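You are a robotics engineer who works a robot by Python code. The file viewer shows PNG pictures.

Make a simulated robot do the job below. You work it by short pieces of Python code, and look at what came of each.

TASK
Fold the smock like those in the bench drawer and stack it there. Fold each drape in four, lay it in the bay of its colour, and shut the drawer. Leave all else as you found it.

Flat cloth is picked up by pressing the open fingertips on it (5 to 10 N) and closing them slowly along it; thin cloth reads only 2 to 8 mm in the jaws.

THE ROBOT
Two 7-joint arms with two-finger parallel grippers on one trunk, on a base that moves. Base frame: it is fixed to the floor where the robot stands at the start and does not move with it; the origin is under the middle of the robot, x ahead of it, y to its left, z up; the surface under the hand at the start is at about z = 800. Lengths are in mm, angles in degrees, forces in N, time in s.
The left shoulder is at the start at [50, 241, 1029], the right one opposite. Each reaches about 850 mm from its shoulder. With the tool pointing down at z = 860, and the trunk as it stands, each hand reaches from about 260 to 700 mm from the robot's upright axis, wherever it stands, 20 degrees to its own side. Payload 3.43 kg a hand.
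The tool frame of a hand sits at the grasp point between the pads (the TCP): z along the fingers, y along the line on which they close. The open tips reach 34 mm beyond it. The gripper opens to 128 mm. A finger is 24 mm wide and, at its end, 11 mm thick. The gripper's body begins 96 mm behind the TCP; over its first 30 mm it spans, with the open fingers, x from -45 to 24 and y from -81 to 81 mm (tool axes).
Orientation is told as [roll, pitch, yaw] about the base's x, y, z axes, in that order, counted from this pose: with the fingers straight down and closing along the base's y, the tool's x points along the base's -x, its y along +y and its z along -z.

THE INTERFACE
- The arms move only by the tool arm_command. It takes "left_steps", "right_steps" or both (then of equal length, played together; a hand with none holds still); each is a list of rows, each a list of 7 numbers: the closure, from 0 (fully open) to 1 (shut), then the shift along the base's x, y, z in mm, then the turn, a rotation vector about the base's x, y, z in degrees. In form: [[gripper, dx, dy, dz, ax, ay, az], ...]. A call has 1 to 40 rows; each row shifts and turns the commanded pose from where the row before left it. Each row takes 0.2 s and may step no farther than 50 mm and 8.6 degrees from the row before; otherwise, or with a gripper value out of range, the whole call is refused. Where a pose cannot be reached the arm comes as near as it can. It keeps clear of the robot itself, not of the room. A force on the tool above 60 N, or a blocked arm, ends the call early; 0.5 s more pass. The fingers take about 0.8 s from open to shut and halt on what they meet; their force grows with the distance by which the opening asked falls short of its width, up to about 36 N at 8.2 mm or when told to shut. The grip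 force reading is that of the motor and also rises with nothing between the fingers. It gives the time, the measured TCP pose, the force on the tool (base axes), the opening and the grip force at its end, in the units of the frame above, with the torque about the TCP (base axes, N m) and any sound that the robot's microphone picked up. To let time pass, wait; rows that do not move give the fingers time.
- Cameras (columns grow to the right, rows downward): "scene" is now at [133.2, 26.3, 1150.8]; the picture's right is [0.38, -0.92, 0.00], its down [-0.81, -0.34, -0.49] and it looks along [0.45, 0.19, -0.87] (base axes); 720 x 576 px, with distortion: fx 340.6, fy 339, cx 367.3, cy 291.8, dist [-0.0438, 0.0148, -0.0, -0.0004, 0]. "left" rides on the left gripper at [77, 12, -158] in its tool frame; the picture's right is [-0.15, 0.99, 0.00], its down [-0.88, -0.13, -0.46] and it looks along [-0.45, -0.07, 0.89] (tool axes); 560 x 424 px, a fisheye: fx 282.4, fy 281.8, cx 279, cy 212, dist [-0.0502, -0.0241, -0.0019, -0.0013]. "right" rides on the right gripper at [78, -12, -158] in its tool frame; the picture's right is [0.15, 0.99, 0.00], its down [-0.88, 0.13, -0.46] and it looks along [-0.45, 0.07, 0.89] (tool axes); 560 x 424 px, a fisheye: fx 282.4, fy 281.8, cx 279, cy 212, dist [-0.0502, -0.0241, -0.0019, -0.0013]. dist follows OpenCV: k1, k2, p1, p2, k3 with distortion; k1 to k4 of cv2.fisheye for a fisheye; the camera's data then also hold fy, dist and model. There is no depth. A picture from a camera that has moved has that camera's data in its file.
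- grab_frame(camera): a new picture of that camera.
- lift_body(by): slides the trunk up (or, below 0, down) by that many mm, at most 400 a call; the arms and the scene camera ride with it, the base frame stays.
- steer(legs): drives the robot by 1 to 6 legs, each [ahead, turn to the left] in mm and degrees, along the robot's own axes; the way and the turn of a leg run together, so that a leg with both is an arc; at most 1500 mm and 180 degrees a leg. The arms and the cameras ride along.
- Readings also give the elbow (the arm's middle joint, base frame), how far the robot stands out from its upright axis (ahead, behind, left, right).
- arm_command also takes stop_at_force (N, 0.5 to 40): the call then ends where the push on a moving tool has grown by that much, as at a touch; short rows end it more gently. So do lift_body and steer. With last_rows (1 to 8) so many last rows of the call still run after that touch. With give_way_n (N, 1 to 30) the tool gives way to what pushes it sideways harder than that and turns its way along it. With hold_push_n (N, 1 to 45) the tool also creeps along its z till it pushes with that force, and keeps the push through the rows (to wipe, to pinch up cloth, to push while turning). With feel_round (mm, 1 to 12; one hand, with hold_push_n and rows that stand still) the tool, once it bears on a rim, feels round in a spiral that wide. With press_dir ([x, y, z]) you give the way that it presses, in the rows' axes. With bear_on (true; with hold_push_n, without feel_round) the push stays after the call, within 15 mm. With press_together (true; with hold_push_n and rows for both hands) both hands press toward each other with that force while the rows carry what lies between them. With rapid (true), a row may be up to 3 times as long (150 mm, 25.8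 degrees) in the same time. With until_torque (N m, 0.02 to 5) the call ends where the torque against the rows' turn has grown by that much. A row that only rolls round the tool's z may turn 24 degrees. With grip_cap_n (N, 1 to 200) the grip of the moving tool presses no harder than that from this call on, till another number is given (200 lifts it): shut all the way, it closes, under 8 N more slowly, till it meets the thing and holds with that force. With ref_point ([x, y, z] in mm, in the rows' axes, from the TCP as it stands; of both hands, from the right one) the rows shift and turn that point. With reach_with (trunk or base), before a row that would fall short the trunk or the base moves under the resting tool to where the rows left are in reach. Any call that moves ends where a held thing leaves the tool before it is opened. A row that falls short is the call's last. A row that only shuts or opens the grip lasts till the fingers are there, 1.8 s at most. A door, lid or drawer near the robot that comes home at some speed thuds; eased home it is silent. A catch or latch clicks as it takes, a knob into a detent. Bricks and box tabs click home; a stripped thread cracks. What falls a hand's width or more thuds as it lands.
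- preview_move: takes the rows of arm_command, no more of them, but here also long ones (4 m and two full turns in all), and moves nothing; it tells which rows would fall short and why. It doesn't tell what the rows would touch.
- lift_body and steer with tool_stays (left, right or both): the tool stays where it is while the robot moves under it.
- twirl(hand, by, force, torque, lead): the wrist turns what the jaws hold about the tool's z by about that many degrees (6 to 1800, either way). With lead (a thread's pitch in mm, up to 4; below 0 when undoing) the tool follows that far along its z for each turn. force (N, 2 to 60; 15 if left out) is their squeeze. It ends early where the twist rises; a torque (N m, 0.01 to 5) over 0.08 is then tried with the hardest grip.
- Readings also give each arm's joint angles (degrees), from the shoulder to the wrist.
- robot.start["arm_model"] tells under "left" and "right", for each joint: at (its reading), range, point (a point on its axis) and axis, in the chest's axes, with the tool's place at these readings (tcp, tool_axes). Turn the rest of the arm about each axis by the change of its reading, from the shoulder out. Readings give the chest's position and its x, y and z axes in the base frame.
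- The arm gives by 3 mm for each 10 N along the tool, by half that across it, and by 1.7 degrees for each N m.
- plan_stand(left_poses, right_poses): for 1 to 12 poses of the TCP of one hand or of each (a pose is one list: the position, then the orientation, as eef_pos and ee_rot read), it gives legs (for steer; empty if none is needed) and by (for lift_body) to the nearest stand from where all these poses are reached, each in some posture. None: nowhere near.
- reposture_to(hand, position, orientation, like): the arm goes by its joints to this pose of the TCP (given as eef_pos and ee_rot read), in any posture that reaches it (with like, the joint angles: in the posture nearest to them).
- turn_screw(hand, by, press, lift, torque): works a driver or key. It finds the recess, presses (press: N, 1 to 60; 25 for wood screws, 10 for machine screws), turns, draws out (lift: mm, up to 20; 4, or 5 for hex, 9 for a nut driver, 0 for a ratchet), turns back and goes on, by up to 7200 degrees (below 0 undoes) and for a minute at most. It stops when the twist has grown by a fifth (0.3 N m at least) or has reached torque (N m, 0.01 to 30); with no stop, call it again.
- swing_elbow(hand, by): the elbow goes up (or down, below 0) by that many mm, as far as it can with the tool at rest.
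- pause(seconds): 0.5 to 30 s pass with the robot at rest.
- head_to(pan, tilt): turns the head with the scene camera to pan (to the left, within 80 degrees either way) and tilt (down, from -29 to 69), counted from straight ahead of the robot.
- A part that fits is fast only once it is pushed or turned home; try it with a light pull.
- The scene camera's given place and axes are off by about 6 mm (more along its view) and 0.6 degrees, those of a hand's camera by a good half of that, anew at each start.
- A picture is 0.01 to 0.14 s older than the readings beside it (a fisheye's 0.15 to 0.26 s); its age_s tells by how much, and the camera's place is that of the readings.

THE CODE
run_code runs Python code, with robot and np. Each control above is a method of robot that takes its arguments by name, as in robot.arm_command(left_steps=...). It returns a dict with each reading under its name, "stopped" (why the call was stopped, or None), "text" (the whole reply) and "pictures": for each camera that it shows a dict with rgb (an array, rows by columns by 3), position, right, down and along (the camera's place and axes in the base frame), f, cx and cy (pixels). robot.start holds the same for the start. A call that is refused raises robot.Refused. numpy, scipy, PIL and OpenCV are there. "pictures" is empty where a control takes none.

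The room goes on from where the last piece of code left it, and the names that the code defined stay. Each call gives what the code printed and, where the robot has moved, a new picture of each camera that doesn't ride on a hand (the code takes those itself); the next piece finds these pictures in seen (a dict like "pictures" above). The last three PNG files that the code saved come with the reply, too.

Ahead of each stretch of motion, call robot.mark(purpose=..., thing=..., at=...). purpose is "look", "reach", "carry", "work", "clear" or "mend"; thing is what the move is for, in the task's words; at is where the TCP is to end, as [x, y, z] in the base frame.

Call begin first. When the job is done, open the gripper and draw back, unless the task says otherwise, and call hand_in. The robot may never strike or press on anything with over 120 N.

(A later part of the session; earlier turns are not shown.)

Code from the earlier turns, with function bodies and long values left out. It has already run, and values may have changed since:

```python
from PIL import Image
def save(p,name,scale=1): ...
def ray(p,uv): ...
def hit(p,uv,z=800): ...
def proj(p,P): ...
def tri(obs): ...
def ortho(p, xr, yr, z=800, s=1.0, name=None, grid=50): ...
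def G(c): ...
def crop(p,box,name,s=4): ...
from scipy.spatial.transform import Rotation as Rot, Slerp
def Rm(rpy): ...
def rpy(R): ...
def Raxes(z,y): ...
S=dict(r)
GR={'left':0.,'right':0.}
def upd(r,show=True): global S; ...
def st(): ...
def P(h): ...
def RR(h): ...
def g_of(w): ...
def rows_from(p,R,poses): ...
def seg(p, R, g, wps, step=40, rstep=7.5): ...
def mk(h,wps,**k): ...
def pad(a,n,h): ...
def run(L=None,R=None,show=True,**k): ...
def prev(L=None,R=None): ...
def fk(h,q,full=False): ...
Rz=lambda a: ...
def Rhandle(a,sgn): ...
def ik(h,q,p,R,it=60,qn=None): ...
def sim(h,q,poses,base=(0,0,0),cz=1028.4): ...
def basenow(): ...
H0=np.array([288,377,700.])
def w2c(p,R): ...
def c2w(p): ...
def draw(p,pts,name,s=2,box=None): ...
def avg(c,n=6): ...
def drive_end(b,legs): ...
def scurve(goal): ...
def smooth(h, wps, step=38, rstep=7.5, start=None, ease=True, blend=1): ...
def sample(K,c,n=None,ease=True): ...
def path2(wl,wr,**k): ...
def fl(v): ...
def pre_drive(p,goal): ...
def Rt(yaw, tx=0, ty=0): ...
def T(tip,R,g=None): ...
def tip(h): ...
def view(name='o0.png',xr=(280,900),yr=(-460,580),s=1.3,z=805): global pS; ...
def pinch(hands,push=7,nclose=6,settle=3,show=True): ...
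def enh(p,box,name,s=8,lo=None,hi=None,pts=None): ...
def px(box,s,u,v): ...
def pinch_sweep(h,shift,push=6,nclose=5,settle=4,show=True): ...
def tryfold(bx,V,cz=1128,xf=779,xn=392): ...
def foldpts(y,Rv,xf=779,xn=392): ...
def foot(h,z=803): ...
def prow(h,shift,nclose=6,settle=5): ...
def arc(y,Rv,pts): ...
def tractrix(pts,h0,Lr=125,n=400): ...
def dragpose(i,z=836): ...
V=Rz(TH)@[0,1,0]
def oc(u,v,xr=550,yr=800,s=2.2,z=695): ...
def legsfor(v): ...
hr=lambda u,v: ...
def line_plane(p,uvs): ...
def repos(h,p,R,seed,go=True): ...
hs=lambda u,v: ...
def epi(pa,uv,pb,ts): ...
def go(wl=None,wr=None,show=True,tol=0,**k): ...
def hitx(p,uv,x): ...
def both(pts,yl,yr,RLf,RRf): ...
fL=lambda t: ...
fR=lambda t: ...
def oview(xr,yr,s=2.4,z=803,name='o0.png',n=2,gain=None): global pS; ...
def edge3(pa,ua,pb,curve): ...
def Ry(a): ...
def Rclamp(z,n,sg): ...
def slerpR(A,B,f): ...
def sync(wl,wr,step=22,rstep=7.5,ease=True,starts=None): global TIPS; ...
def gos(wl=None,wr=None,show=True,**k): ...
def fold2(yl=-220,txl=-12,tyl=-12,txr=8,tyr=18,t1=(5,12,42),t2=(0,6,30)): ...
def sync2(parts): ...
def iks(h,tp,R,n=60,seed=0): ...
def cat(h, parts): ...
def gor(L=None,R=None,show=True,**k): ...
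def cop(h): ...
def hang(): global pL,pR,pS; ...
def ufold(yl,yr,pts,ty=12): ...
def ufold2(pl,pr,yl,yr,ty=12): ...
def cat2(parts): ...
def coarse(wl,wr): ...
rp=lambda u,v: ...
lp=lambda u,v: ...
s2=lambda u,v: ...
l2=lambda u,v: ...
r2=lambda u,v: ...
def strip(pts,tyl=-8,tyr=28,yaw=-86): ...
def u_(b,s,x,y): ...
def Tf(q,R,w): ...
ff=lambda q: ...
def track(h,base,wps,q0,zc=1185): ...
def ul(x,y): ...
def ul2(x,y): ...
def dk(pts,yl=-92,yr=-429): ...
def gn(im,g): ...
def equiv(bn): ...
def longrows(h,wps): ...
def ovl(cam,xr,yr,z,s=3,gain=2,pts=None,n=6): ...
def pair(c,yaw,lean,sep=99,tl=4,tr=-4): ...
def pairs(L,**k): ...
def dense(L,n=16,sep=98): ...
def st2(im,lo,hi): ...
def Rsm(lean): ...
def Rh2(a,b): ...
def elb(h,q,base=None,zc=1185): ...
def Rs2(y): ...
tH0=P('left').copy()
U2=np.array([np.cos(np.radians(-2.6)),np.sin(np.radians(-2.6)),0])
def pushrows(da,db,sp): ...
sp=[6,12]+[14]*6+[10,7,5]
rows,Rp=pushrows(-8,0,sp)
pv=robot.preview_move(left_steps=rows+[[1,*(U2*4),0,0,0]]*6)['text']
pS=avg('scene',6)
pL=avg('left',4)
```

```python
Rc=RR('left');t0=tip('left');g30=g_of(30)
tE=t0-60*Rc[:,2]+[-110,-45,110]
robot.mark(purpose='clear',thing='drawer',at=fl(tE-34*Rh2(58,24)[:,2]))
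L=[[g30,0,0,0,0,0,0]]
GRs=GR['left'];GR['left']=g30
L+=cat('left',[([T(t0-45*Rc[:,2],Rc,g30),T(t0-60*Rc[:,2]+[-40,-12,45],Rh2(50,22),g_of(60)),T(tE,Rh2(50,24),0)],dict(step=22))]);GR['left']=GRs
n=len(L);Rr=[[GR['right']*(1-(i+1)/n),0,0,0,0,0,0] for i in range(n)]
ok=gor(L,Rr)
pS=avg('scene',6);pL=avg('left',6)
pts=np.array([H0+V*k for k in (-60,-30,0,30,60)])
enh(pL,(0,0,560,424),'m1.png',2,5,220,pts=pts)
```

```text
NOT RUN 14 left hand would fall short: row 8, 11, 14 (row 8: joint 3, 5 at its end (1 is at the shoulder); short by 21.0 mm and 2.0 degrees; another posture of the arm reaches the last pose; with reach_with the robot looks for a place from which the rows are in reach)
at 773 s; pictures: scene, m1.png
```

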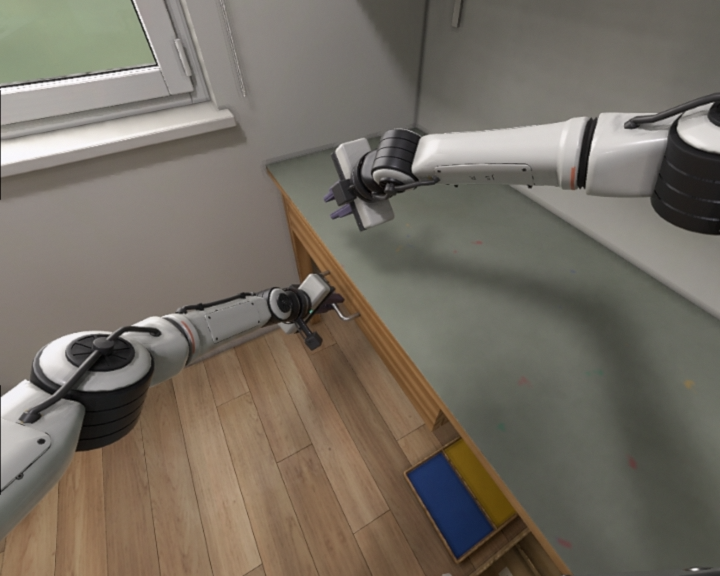

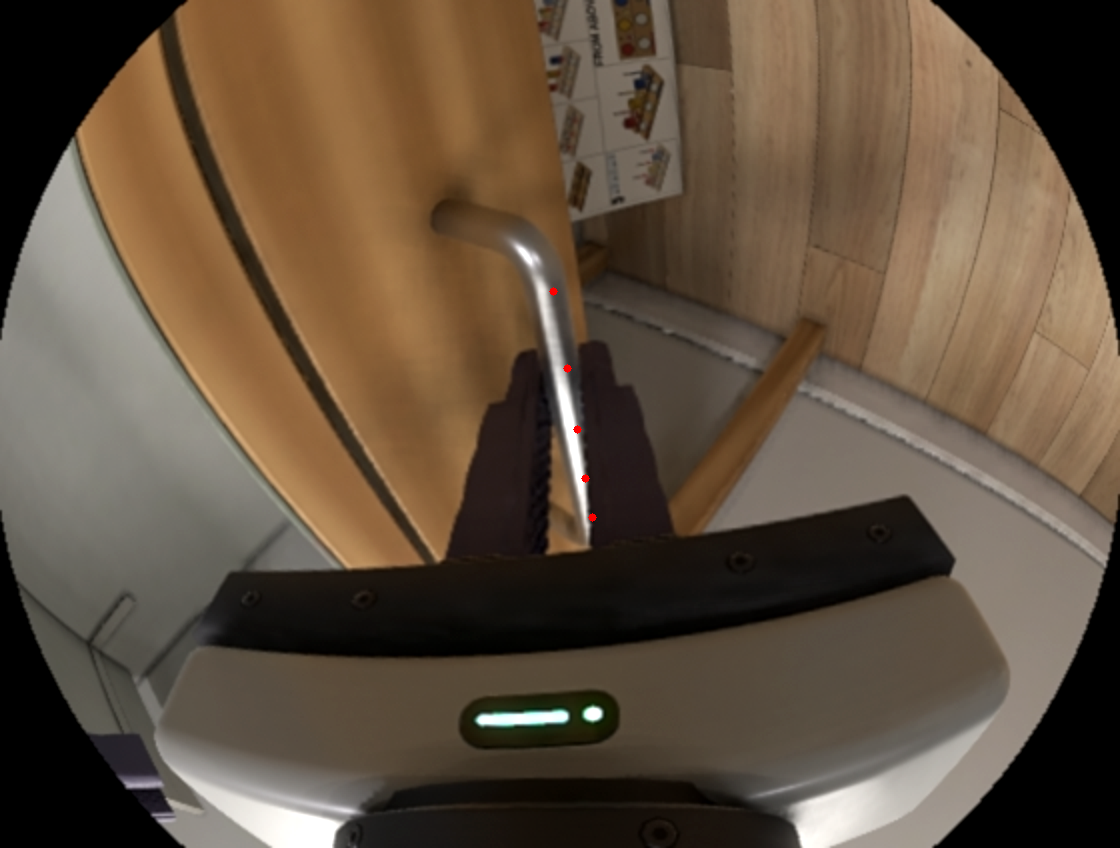

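```python
def retreat(R1,R2,d1,d2):
    L=[[g30,0,0,0,0,0,0]];GRs=GR['left'];GR['left']=g30
    L+=cat('left',[([T(t0-42*Rc[:,2],Rc,g30),T(t0-60*Rc[:,2]+d1,R1,g_of(55)),T(t0-60*Rc[:,2]+d2,R2,0)],dict(step=20))]);GR['left']=GRs;return L
best=None
for (a1,b1,a2,b2,d1,d2) in [(46,22,42,22,[-35,-5,10],[-100,-15,30]),(44,20,38,18,[-35,-5,10],[-100,-15,30]),(44,20,36,16,[-35,-5,0],[-100,-15,0]),(48,22,48,22,[-35,0,0],[-100,0,0])]:
    L=retreat(Rh2(a1,b1),Rh2(a2,b2),np.array(d1),np.array(d2));tx=robot.preview_move(left_steps=L)['text'];print(a2,b2,tx[:100])
    if best is None and 'every row' in tx: best=(L,t0-60*Rc[:,2]+d2-34*Rh2(a2,b2)[:,2])
if best:
    L=best[0];robot.mark(purpose='clear',thing='drawer',at=fl(best[1]))
    n=len(L);Rr=[[GR['right']*(1-(i+1)/n),0,0,0,0,0,0] for i in range(n)]
    ok=gor(L,Rr)
    pL=avg('left',6);enh(pL,(0,0,560,424),'m1.png',2,5,220,pts=pts)
```

```text
42 22 every row is in reach
38 18 every row is in reach
36 16 every row is in reach
48 22 every row is in reach
t 777.9 stopped None base [6.4, -269.3, 66.3] chest [5.8, -266.7, 1187.5]
  left [142.5, 318.2, 779.8] [-50.2, -15.0, 104.8] F [0.7, -0.5, -0.4] w 127.9 g 0.0 q [87.6, 28.1, -140.4, 85.5, 143.0, 18.4, 32.9] elb [-208.1, 187.7, 1160.5]
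  right [325.0, 369.0, 964.3] [-48.1, -0.6, -179.5] F [0.3, -0.8, 0.0] w 127.9 g 0.0 q [95.3, 17.4, -112.3, 70.2, -113.7, 32.4, 139.3] elb [435.9, -71.2, 1208.2]
  > left joints allow a turn about the tool's z of: [210.0, -170.0]
  > right joints allow a turn about the tool's z of: [80.0, -330.0]
  > stops so far: 2
at 778 s; pictures: scene, m1.png
```

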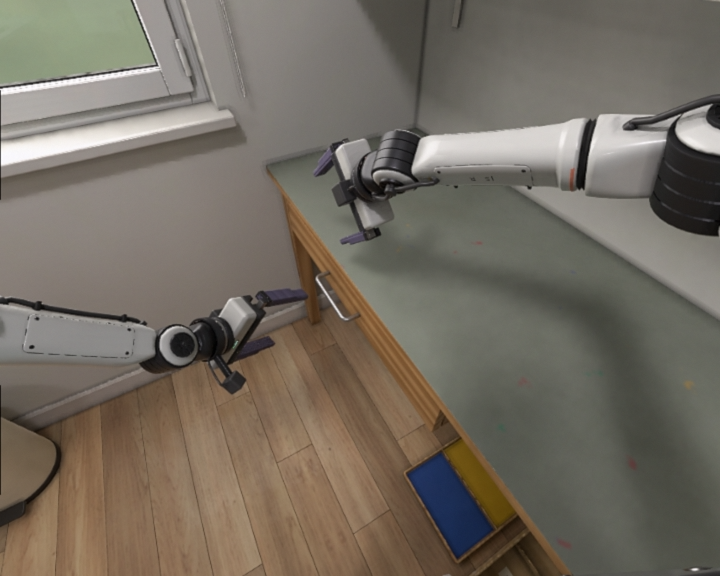

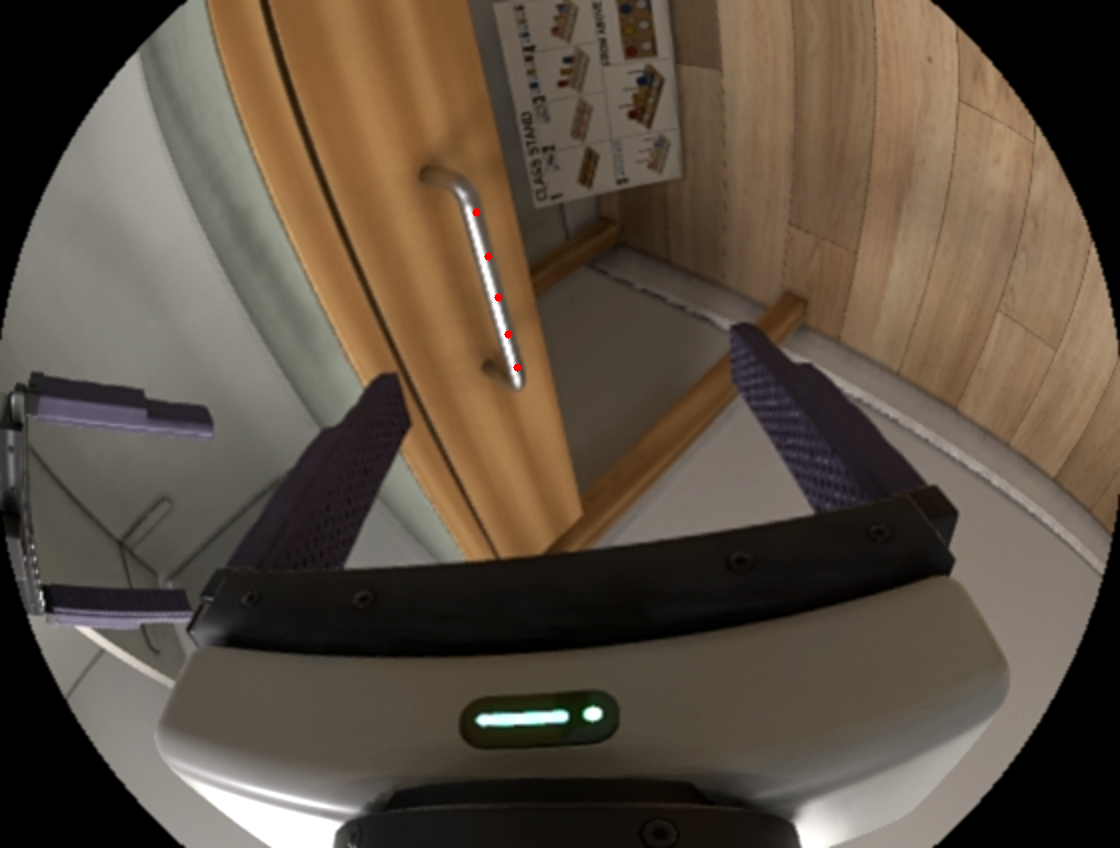

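Request:
hand_in()

```text
Handed in.
```

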